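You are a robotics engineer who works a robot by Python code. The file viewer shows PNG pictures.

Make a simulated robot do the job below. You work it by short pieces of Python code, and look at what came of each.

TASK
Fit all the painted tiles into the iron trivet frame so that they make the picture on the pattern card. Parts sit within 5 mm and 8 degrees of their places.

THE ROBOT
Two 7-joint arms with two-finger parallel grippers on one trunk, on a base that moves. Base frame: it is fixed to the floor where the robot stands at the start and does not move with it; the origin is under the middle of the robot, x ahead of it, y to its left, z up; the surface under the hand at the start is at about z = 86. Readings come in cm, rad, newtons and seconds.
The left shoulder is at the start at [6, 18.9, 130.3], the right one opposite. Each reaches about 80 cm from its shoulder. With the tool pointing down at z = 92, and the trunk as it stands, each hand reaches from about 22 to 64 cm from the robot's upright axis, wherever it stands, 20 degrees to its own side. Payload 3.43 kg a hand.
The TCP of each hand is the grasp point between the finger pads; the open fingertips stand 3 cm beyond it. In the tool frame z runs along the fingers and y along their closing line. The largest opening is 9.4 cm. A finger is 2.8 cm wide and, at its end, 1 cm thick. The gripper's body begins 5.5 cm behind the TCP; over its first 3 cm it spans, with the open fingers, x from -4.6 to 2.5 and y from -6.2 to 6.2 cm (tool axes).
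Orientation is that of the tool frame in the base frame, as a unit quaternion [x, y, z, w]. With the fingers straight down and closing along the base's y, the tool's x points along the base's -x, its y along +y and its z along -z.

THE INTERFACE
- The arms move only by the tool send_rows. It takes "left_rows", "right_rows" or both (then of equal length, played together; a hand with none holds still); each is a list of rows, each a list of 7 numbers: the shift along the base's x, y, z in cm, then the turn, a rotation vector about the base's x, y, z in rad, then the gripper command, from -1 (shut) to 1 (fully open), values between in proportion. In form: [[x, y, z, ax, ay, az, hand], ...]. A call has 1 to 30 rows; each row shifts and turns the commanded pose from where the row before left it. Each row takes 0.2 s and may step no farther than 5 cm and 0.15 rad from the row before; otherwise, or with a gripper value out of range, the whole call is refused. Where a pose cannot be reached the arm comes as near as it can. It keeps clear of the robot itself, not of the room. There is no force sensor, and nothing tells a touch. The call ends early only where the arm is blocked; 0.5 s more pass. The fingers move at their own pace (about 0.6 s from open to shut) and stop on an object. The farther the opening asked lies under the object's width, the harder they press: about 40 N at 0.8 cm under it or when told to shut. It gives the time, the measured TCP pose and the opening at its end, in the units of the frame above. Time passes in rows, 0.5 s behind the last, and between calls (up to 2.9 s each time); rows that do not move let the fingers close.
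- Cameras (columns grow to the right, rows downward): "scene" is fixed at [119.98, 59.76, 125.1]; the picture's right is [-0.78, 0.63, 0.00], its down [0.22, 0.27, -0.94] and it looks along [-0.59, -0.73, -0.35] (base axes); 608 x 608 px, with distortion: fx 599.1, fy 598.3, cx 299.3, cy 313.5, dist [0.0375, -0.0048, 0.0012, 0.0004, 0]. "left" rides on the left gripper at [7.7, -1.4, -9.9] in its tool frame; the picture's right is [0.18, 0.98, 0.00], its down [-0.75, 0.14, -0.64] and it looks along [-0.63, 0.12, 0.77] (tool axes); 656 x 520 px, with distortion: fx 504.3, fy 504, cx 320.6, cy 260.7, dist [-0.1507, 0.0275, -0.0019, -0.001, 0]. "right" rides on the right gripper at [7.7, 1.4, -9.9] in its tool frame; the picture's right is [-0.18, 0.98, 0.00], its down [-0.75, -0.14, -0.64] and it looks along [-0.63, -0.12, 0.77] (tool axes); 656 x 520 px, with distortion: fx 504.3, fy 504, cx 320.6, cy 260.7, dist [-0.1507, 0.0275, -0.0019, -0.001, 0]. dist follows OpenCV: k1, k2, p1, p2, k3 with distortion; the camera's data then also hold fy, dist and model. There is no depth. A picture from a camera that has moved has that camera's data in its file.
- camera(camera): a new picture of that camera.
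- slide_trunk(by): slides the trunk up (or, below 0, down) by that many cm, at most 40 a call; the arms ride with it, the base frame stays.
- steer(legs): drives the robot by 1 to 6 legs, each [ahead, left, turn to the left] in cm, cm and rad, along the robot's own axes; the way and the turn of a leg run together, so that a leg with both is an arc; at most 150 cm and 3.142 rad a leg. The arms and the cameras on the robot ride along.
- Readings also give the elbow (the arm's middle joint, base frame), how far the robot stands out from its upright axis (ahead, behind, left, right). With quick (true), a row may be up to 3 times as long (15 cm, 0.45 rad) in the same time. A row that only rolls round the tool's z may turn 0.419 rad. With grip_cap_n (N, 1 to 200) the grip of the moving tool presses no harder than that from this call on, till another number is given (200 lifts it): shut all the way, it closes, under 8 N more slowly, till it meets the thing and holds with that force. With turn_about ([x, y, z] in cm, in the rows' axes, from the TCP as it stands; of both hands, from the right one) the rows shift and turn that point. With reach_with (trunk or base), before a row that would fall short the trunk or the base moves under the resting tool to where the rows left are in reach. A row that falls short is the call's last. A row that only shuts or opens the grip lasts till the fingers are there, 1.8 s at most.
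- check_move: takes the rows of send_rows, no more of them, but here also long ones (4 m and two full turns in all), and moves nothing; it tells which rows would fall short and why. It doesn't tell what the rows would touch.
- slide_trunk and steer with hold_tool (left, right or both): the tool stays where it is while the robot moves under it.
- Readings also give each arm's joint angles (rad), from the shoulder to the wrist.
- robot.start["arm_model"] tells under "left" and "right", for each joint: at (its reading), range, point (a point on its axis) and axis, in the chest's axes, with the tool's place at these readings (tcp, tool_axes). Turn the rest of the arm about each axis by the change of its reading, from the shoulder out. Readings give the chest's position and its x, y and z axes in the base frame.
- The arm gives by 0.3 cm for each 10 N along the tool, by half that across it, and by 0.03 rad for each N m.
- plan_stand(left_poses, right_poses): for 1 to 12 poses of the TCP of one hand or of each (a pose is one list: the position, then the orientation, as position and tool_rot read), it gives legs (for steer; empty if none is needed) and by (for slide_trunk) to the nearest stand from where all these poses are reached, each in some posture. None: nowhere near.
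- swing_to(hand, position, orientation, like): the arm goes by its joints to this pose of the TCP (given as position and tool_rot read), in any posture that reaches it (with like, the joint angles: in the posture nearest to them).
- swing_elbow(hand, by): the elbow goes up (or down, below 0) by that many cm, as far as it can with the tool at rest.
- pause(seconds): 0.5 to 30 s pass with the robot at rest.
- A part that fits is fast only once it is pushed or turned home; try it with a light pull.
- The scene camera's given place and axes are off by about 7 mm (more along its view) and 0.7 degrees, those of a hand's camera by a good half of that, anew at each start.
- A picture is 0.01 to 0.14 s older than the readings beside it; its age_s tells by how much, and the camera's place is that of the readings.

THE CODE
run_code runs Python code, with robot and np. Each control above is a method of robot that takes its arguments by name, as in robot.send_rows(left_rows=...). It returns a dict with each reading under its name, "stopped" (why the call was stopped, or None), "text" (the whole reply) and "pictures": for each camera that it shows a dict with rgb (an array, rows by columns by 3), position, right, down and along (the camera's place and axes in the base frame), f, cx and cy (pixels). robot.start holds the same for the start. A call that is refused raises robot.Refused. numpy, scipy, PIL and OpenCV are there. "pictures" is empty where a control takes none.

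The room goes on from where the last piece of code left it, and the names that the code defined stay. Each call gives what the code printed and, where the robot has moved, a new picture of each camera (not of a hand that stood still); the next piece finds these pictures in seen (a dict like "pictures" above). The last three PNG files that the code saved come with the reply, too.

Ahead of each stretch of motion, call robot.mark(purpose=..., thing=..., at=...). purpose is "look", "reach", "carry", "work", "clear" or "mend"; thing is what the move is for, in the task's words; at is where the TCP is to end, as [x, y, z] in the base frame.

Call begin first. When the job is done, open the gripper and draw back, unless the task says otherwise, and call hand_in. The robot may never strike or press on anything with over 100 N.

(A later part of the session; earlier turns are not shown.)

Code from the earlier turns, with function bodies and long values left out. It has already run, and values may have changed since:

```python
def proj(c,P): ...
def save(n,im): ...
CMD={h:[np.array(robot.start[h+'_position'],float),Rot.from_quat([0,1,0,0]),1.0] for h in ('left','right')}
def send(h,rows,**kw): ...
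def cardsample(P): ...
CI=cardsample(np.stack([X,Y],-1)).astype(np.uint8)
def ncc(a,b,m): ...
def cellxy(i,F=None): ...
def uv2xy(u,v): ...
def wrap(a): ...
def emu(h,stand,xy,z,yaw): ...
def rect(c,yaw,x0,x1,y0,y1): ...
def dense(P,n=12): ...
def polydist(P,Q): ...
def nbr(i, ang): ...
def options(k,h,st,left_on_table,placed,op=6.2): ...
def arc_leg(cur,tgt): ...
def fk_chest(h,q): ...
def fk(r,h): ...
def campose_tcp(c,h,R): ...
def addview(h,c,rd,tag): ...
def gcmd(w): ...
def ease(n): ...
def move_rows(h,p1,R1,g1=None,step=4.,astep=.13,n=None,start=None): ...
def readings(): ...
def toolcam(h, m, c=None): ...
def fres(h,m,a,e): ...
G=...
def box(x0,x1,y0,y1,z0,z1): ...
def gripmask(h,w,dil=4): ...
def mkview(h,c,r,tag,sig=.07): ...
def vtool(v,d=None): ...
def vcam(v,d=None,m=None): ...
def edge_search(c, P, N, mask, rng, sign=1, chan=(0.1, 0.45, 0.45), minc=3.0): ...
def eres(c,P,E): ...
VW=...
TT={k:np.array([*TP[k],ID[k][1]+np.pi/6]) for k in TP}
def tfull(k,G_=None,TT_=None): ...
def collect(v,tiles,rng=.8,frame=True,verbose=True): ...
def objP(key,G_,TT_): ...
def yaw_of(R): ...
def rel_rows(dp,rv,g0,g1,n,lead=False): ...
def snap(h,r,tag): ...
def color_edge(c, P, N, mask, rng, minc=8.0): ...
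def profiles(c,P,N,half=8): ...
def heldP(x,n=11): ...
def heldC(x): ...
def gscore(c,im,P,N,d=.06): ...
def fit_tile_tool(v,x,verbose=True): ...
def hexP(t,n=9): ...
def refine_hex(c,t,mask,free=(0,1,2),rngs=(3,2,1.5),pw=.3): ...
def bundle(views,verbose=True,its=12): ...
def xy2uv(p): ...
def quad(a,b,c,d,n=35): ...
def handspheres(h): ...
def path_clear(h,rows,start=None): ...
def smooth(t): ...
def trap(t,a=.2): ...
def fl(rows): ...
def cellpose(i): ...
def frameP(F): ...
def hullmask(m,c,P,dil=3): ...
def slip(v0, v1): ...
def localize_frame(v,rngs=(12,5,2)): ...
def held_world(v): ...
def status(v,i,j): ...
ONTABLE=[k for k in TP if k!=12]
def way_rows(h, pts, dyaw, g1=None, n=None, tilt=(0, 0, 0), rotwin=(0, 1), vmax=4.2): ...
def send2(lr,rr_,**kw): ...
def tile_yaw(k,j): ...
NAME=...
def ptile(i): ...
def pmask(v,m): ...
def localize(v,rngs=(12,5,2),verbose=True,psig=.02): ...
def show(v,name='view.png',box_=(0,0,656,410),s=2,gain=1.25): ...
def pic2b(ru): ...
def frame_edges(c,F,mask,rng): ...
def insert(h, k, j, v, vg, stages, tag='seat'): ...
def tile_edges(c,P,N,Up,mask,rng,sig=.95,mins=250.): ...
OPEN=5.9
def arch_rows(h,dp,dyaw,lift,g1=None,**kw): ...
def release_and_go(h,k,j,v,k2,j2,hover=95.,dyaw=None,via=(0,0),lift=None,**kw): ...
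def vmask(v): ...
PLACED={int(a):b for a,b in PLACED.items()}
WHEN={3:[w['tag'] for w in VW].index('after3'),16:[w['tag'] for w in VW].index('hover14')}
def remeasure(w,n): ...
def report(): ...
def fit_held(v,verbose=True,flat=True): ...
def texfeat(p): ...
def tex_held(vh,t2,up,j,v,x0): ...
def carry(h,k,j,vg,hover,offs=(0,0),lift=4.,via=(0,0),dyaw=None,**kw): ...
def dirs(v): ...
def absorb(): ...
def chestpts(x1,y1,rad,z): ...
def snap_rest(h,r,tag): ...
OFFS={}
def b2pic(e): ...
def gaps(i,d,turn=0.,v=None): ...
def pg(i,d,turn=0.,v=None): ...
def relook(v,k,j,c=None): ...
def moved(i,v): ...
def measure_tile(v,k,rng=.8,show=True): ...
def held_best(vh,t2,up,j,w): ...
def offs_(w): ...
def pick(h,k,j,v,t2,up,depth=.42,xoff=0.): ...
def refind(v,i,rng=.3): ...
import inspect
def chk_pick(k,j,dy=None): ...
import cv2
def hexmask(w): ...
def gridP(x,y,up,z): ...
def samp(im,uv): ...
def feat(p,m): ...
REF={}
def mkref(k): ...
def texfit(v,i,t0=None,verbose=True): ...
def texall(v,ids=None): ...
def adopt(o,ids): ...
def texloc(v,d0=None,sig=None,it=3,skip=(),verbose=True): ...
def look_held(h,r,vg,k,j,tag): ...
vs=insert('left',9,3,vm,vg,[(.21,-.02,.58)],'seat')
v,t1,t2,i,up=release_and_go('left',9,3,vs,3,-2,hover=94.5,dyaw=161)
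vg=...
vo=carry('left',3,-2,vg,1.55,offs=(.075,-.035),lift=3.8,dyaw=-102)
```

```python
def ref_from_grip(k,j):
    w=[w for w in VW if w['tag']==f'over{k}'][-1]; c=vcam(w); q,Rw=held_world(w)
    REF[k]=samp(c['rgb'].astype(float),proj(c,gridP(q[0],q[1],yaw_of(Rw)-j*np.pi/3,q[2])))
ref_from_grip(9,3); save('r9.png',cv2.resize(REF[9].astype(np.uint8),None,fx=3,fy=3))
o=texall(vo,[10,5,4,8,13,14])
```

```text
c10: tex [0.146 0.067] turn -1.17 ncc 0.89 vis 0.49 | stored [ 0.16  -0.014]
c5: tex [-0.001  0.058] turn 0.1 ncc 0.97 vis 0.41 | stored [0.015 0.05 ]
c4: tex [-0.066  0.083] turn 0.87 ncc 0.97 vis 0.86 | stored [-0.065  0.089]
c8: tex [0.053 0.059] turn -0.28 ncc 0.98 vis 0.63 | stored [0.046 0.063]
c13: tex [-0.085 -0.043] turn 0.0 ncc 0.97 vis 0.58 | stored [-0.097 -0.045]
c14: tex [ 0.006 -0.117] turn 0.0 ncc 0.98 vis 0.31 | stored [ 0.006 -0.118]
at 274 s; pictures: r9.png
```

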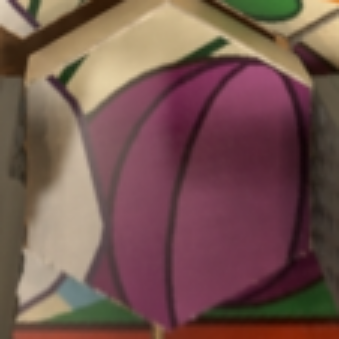

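```python
adopt(o,[10])
vm=insert('left',3,-2,vo,vg,[(.065,.02,1.3),(.065,.02,.68)],'mid'); offs_(vm)
```

```text
tile-cell xy [ 0.093 -0.084] (right,up [0.048 0.116]) yaw 0.02 above seat 1.533 tilt [ 0.0033 -0.0046]
left t 274.3 stopped None pos [ 67.99 -22.15  91.2 ] err [ 0.01 -0.11  0.21] rot err [ 0.002 -0.002 -0.001] w 4.74 pics []
slip (array([-0.11, -0.18]), np.float64(0.98))
mid3 d [-0.077 -0.019 -0.008 -0.001 -0.    -0.001] cost 4.0
  c1 [0.019 0.055] -0.14 stored [0.019 0.038] ncc 0.98
  c2 [0.051 0.048] -0.08 stored [0.051 0.05 ] ncc 0.98
  c4 [-0.067  0.089] 0.84 stored [-0.065  0.089] ncc 0.96
  c5 [0.002 0.062] 0.11 stored [0.015 0.05 ] ncc 0.97
  c8 [0.053 0.065] -0.28 stored [0.046 0.063] ncc 0.98
  c10 [0.137 0.026] -0.76 stored [0.146 0.067] ncc 0.9
  c12 [-0.018  0.12 ] -0.13 stored [-0.025  0.118] ncc 0.97
  c13 [-0.084 -0.04 ] 0.02 stored [-0.097 -0.045] ncc 0.97
  c14 [ 0.008 -0.112] -0.03 stored [ 0.006 -0.118] ncc 0.98
  c15 [ 0.035 -0.018] -0.03 stored [ 0.035 -0.027] ncc 0.95
  c16 [-0.012 -0.022] 0.01 stored [-0.009 -0.026] ncc 0.98
  c17 [-0.043  0.01 ] -0.42 stored [-0.038  0.022] ncc 0.97
  tile-cell xy [-0.133 -0.062] (right,up [ 0.103 -0.104]) yaw 0.07 above seat 0.697 tilt [ 0.0025 -0.0028]
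  gaps at [ 0.103 -0.104] {'R10': 0.101, 'UR5': 0.18, 'UL4': 0.321, 'L8': 0.13, 'DL13': 0.125, 'DR14': 0.045}
  commanded [-0.096  0.017 -0.853] moved [-0.226  0.023 -0.835] fk [-0.245  0.052 -0.883]
  joints [-0.297, 0.709, 1.103, 1.21, -0.009, 0.117, -1.436] fk-cmd [-0.04  0.02  0.2 ] vis-cmd [-0.07 -0.1   0.16]
at 274 s; pictures: scene, left, view.png
```

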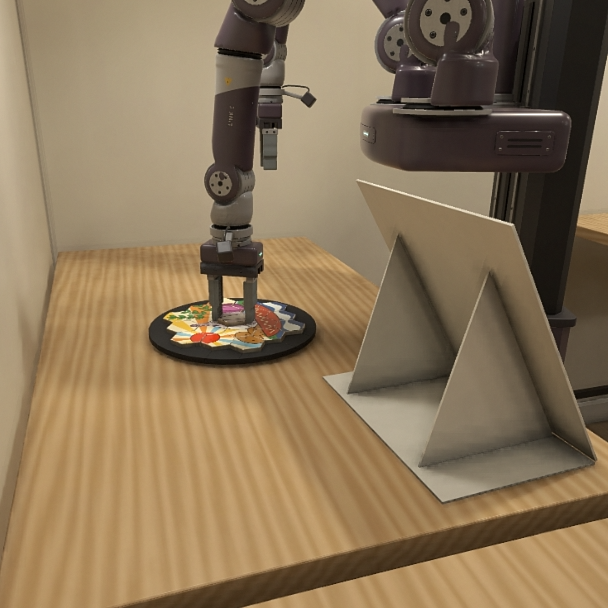

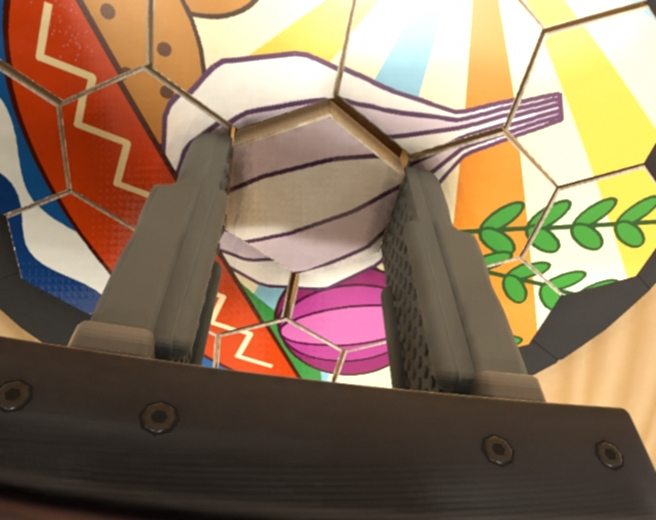

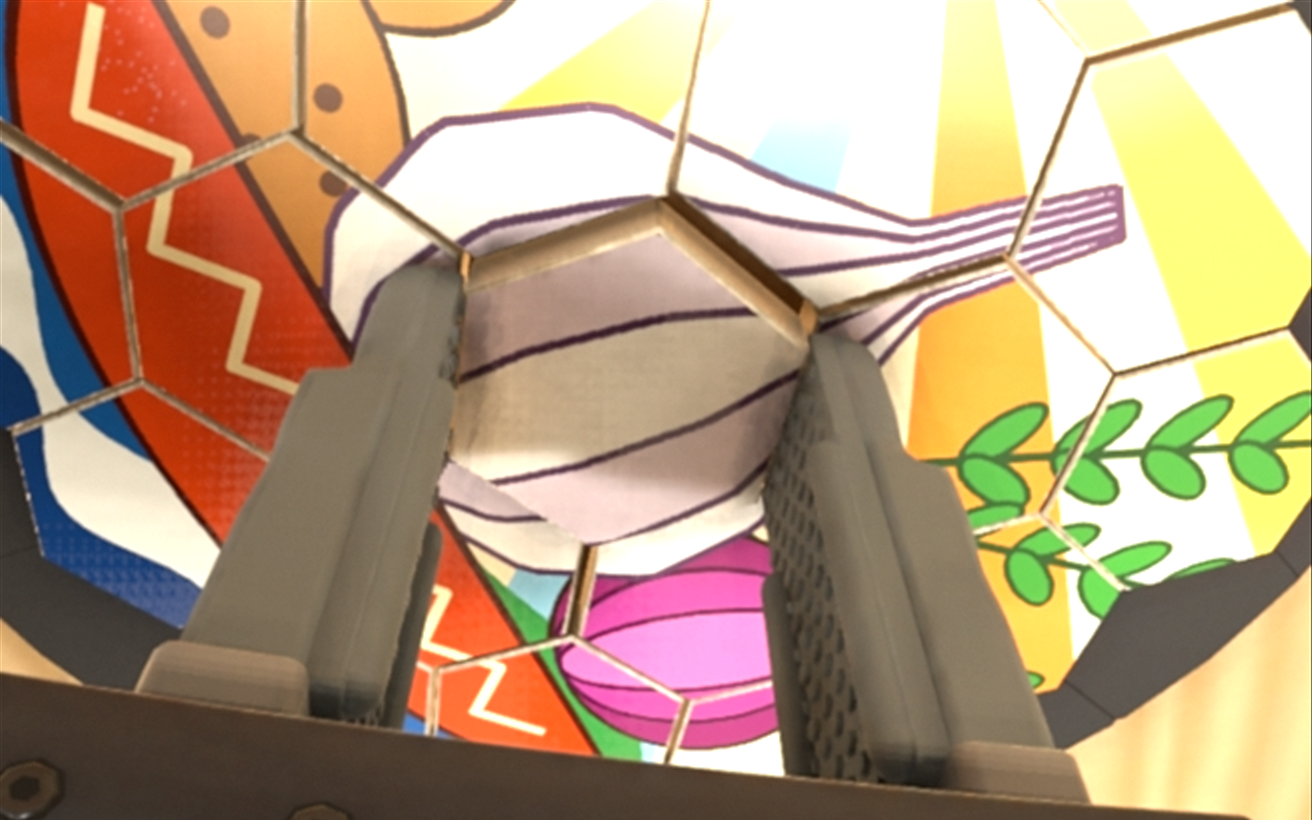

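```python
h='left'; g=CMD[h][2]; go=gcmd(OPEN); d=np.r_[pic2b((-.09,.11)),-.05]; p,R=vtool(vm)
robot.mark(purpose='carry',thing=NAME[3],at=[float(a) for a in p+d])
r=send(h,[[*d,0,0,0,g]]); vs=look_held(h,r,vg,3,-2,'seat')
q,Rw=held_world(vs); p,R=vtool(vs)
gp=gaps(9,b2pic(q[:2]-cellpose(9))); assert .3<q[2]-G['ptop'][0]<.8 and np.abs(vs['slip'][0]).max()<.6
tg=np.array([75.5,-16,106.]); first=[[0,0,0,0,0,0,go],[0,0,.8,0,0,0,go]]
CMD[h][2]=go; dd=tg-p-[0,0,.8]; rows=way_rows(h,[dd*[.2,.2,.45],dd],0,g1=1.); CMD[h][2]=g
for w in rows[:2]: w[6]=go
for w in rows[2:]: w[6]=1.
chk=robot.check_move(left_rows=fl(first+rows))['text']; pc=path_clear(h,first+rows); print(chk,pc,len(rows)); assert chk.startswith('every') and pc[0]>1.2 and pc[1]>0
robot.mark(purpose='clear',thing=NAME[3],at=[float(a) for a in tg])
send(h,first); TT[('p',9)]=np.r_[q[:2],G['frame'][2]+np.pi/6]; PLACED[9]=3; ONTABLE.remove(3)
r=send(h,rows); vf=snap(h,r,'final')
```

```text
left t 274.7 stopped None pos [ 67.99 -22.14  90.96] err [-0.13 -0.14  0.02] rot err [-0.    -0.001 -0.006] w 4.74 pics []
slip (array([-0.12, -0.17]), np.float64(0.98))
seat3 d [-0.009 -0.068  0.058 -0.001 -0.001  0.   ] cost 1.5
  c1 [0.022 0.047] -0.16 stored [0.019 0.038] ncc 0.98
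  c2 [0.051 0.039] -0.12 stored [0.051 0.05 ] ncc 0.99
  c4 [-0.066  0.083] 0.83 stored [-0.065  0.089] ncc 0.96
  c5 [0.003 0.054] 0.2 stored [0.015 0.05 ] ncc 0.97
  c8 [0.049 0.063] -0.33 stored [0.046 0.063] ncc 0.98
  c12 [-0.017  0.119] -0.1 stored [-0.025  0.118] ncc 0.97
  c13 [-0.083 -0.043] -0.04 stored [-0.097 -0.045] ncc 0.97
  c14 [ 0.007 -0.116] -0.07 stored [ 0.006 -0.118] ncc 0.98
  c15 [ 0.037 -0.024] -0.03 stored [ 0.035 -0.027] ncc 0.96
  c16 [-0.023 -0.019] 0.04 stored [-0.009 -0.026] ncc 0.99
  c17 [-0.044  0.009] -0.46 stored [-0.038  0.022] ncc 0.97
  tile-cell xy [ 0.018 -0.028] (right,up [0.02  0.027]) yaw 0.00 above seat 0.594 tilt [ 0.0022 -0.0034]
  gaps at [0.02  0.027] {'R10': 0.186, 'UR5': 0.099, 'UL4': 0.16, 'L8': 0.05, 'DL13': 0.199, 'DR14': 0.203}
every row is in reach (14.9, 19.4) 6
left t 275.8 stopped None pos [ 68.1  -22.11  91.84] err [-0.02 -0.11  0.1 ] rot err [ 0.002 -0.002 -0.003] w 5.95 pics []
left t 277.5 stopped None pos [ 75.65 -16.13 106.09] err [ 0.09 -0.24  0.2 ] rot err [-0.001 -0.003 -0.003] w 9.41 pics []
at 277 s; pictures: scene, left, view.png
```

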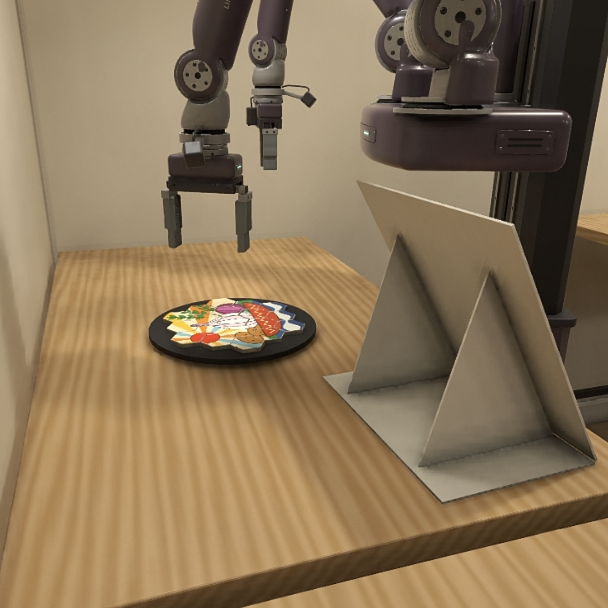

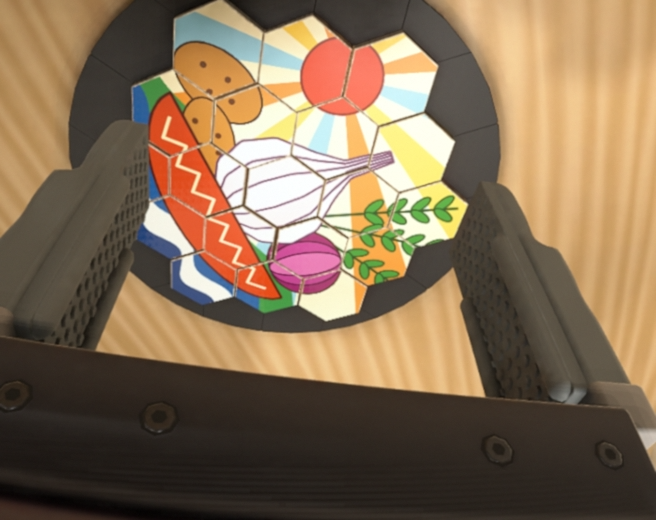

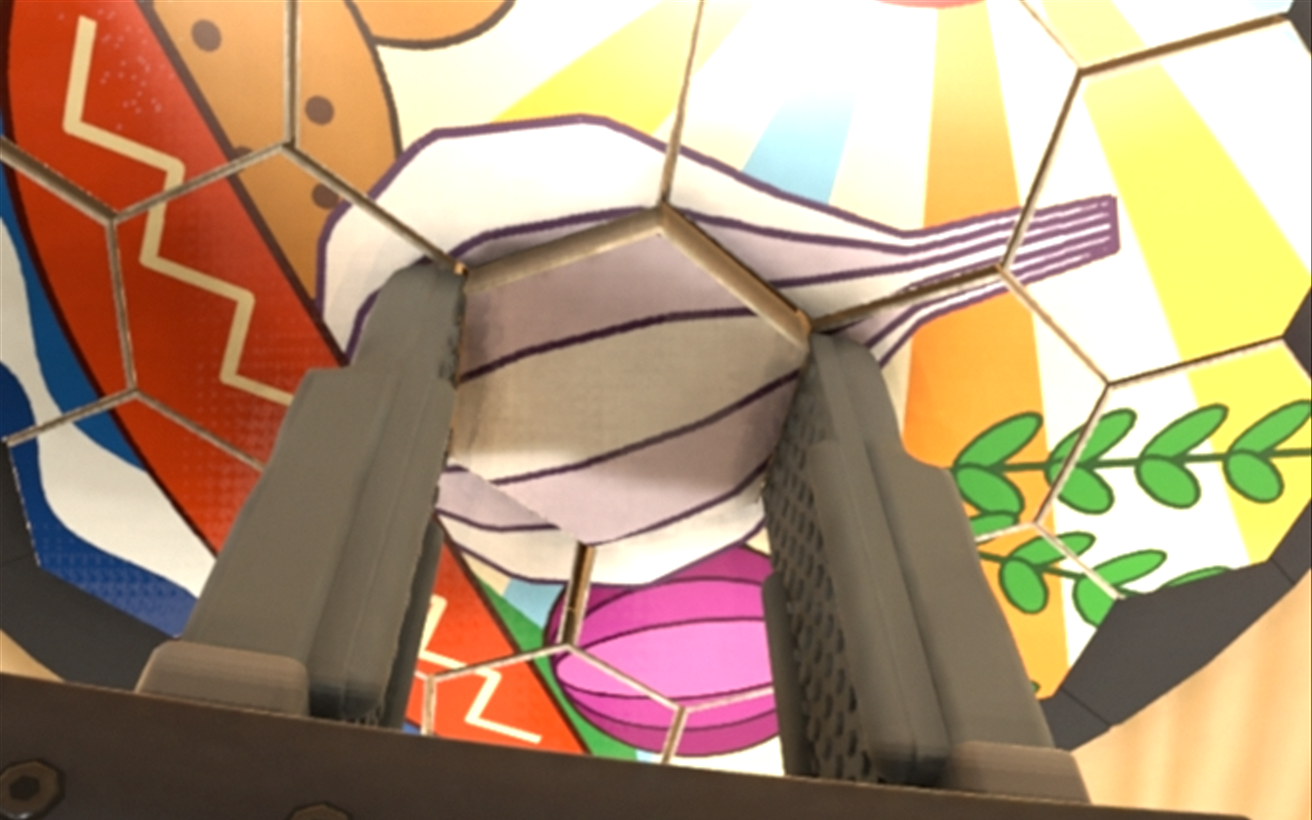

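```python
sig={i:.08 for i in range(19)}
res=texloc(vf,d0=[0,0,0,0,0,0],sig=sig,it=3)
print('not fitted',[i for i in range(19) if i not in res]); texall(vf,[i for i in range(19) if i not in res])
c=vcam(vf); F=G['frame']; a=np.arange(-13.5,13.5,.045); U,Rr=np.meshgrid(-a,a,indexing='ij')
P=np.stack([F[0]+Rr*np.sin(F[2])+U*np.cos(F[2]),F[1]-Rr*np.cos(F[2])+U*np.sin(F[2]),np.full(U.shape,G['ptop'][0])],-1)
A=samp(c['rgb'].astype(float),proj(c,P)); B=cardsample(np.stack([Rr,U],-1)/F[3])
save('cmp.png',np.hstack([A,B]).clip(0,255).astype(np.uint8))
im=robot.camera(camera='scene')['pictures']['scene']['rgb']
save('sc.png',cv2.resize(im[285:370,140:325],None,fx=6,fy=6,interpolation=cv2.INTER_CUBIC))
save('hc.png',cv2.resize(c['rgb'][0:340,60:510],None,fx=2.8,fy=2.8,interpolation=cv2.INTER_CUBIC))
```

```text
final d [ 0.054 -0.046  0.041 -0.001 -0.     0.001] cost 0.5
  c0 [-0.013  0.035] 0.02 stored [-0.042  0.035] ncc 0.96
  c1 [0.017 0.042] -0.1 stored [0.019 0.038] ncc 0.93
  c2 [0.048 0.033] -0.16 stored [0.051 0.05 ] ncc 0.92
  c3 [-0.019 -0.023] 0.19 stored [-0.024 -0.01 ] ncc 0.97
  c4 [-0.069  0.083] 0.8 stored [-0.065  0.089] ncc 0.92
  c5 [-0.     0.053] 0.14 stored [0.015 0.05 ] ncc 0.91
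  c7 [-0.016  0.035] 0.01 stored [-0.03   0.026] ncc 0.97
  c8 [0.04  0.061] -0.42 stored [0.046 0.063] ncc 0.95
  c9 [-0.     0.037] 0.08 stored [0.02  0.027] ncc 0.97
  c12 [-0.022  0.119] -0.07 stored [-0.025  0.118] ncc 0.93
  c13 [-0.093 -0.045] -0.02 stored [-0.097 -0.045] ncc 0.93
  c14 [ 0.001 -0.119] -0.02 stored [ 0.006 -0.118] ncc 0.93
  c17 [-0.039  0.022] -0.35 stored [-0.038  0.022] ncc 0.94
  c18 [ 0.013 -0.035] -0.32 stored [ 0.019 -0.027] ncc 0.93
not fitted [6, 10, 11, 15, 16]
c6: tex [-0.059  0.045] turn 0.17 ncc 0.87 vis 1.0 | stored [-0.032  0.033]
c10: tex [ 0.121 -0.002] turn -0.39 ncc 0.82 vis 1.0 | stored [0.146 0.067]
c11: tex [0.025 0.028] turn 0.78 ncc 0.66 vis 1.0 | stored [0.001 0.07 ]
c15: tex [ 0.015 -0.022] turn -0.1 ncc 0.88 vis 1.0 | stored [ 0.035 -0.027]
at 277 s; pictures: cmp.png, sc.png, hc.png
```

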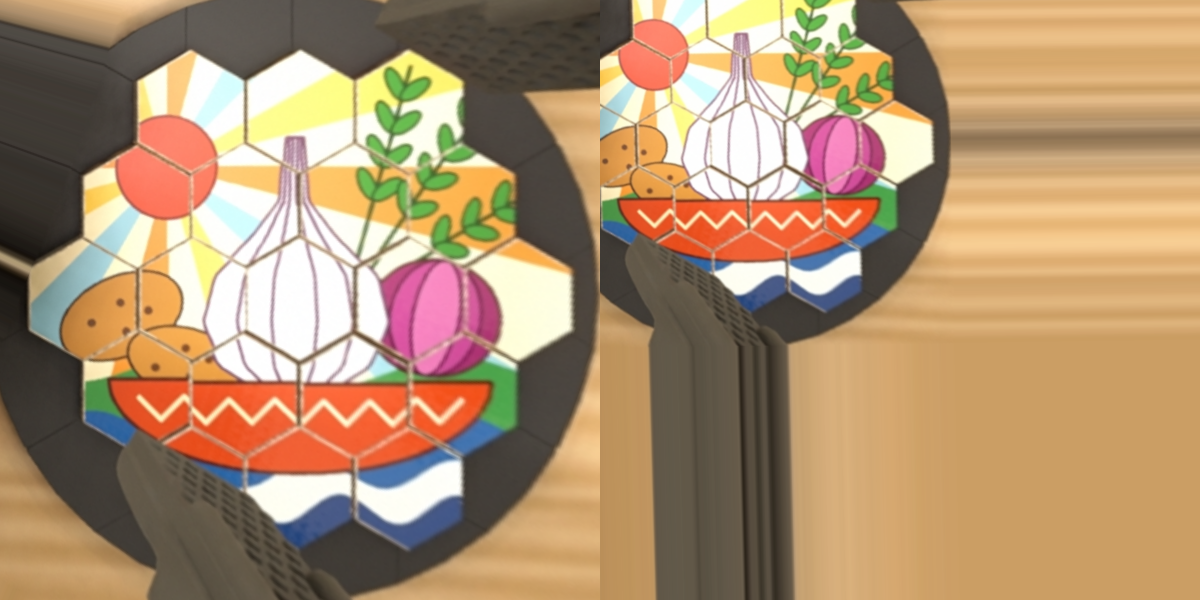

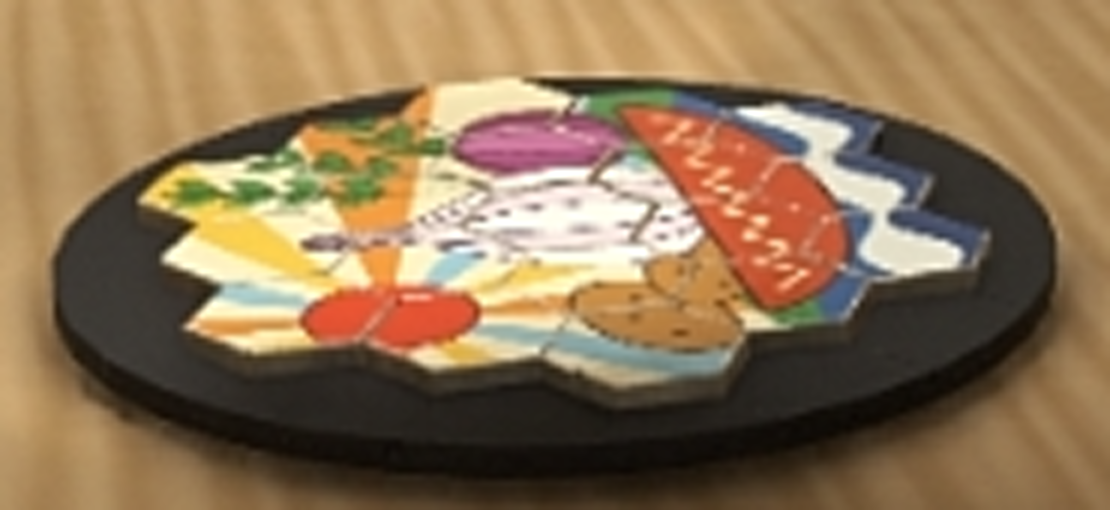

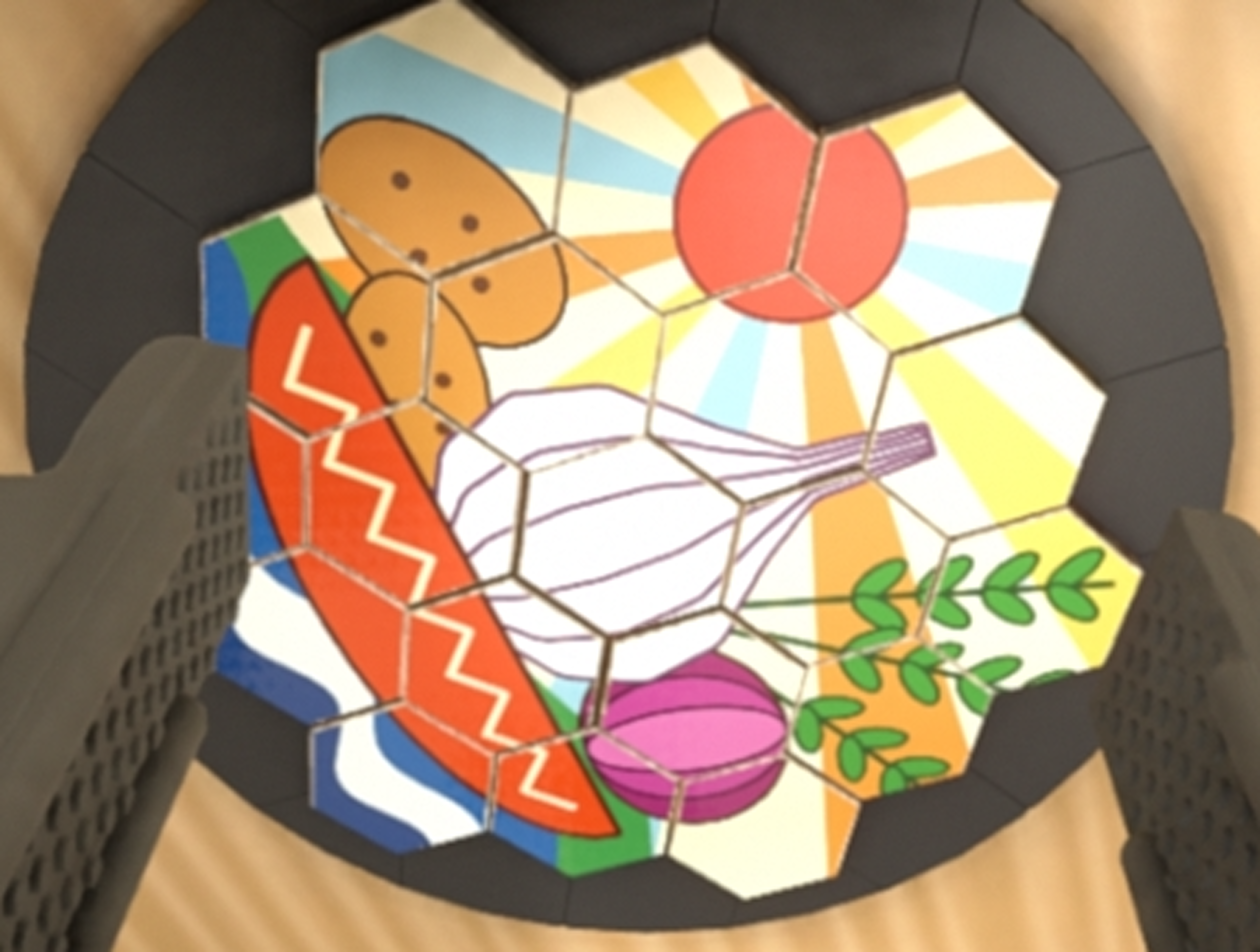

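```python
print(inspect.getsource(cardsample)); print(type(CI), getattr(CI,'shape',None))
TOPV=A.clip(0,255).astype(np.uint8); ci=np.asarray(CI).clip(0,255).astype(np.uint8); s_=600/ci.shape[0]
save('cmp.png',np.hstack([TOPV,cv2.resize(ci,(int(ci.shape[1]*s_),600))]))
import glob; print(sorted(glob.glob('*card*')))
```

```text
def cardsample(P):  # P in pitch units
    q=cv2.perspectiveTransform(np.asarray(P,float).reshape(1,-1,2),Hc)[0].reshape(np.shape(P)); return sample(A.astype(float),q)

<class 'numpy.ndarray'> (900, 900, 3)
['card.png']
at 277 s; pictures: cmp.png
```

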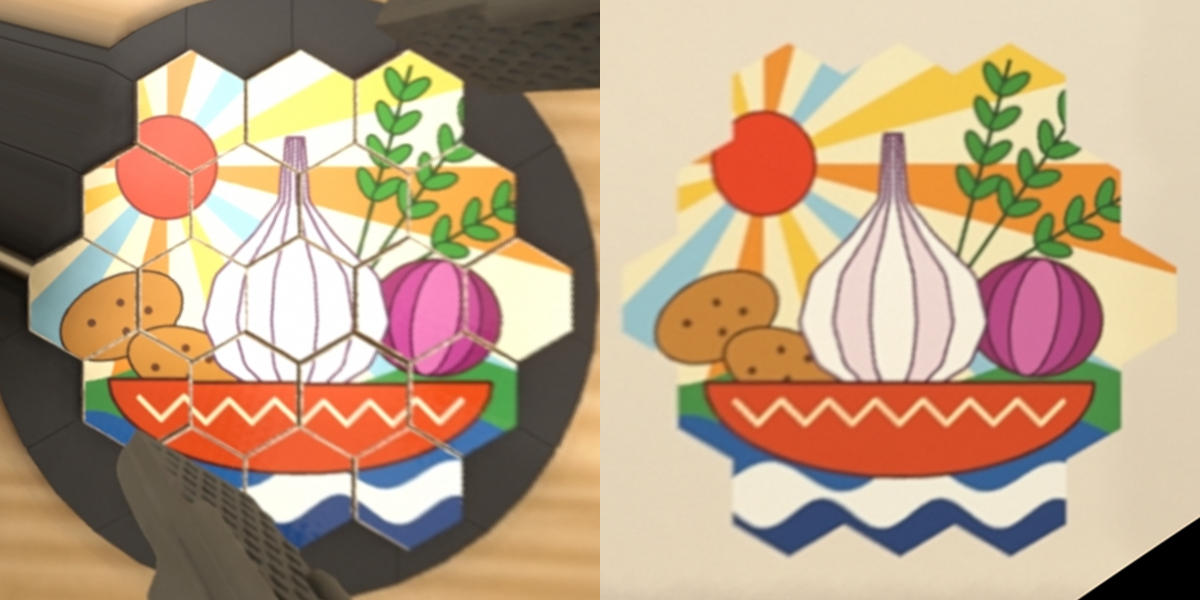

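Request:
hand_in()

```text
Handed in.
```

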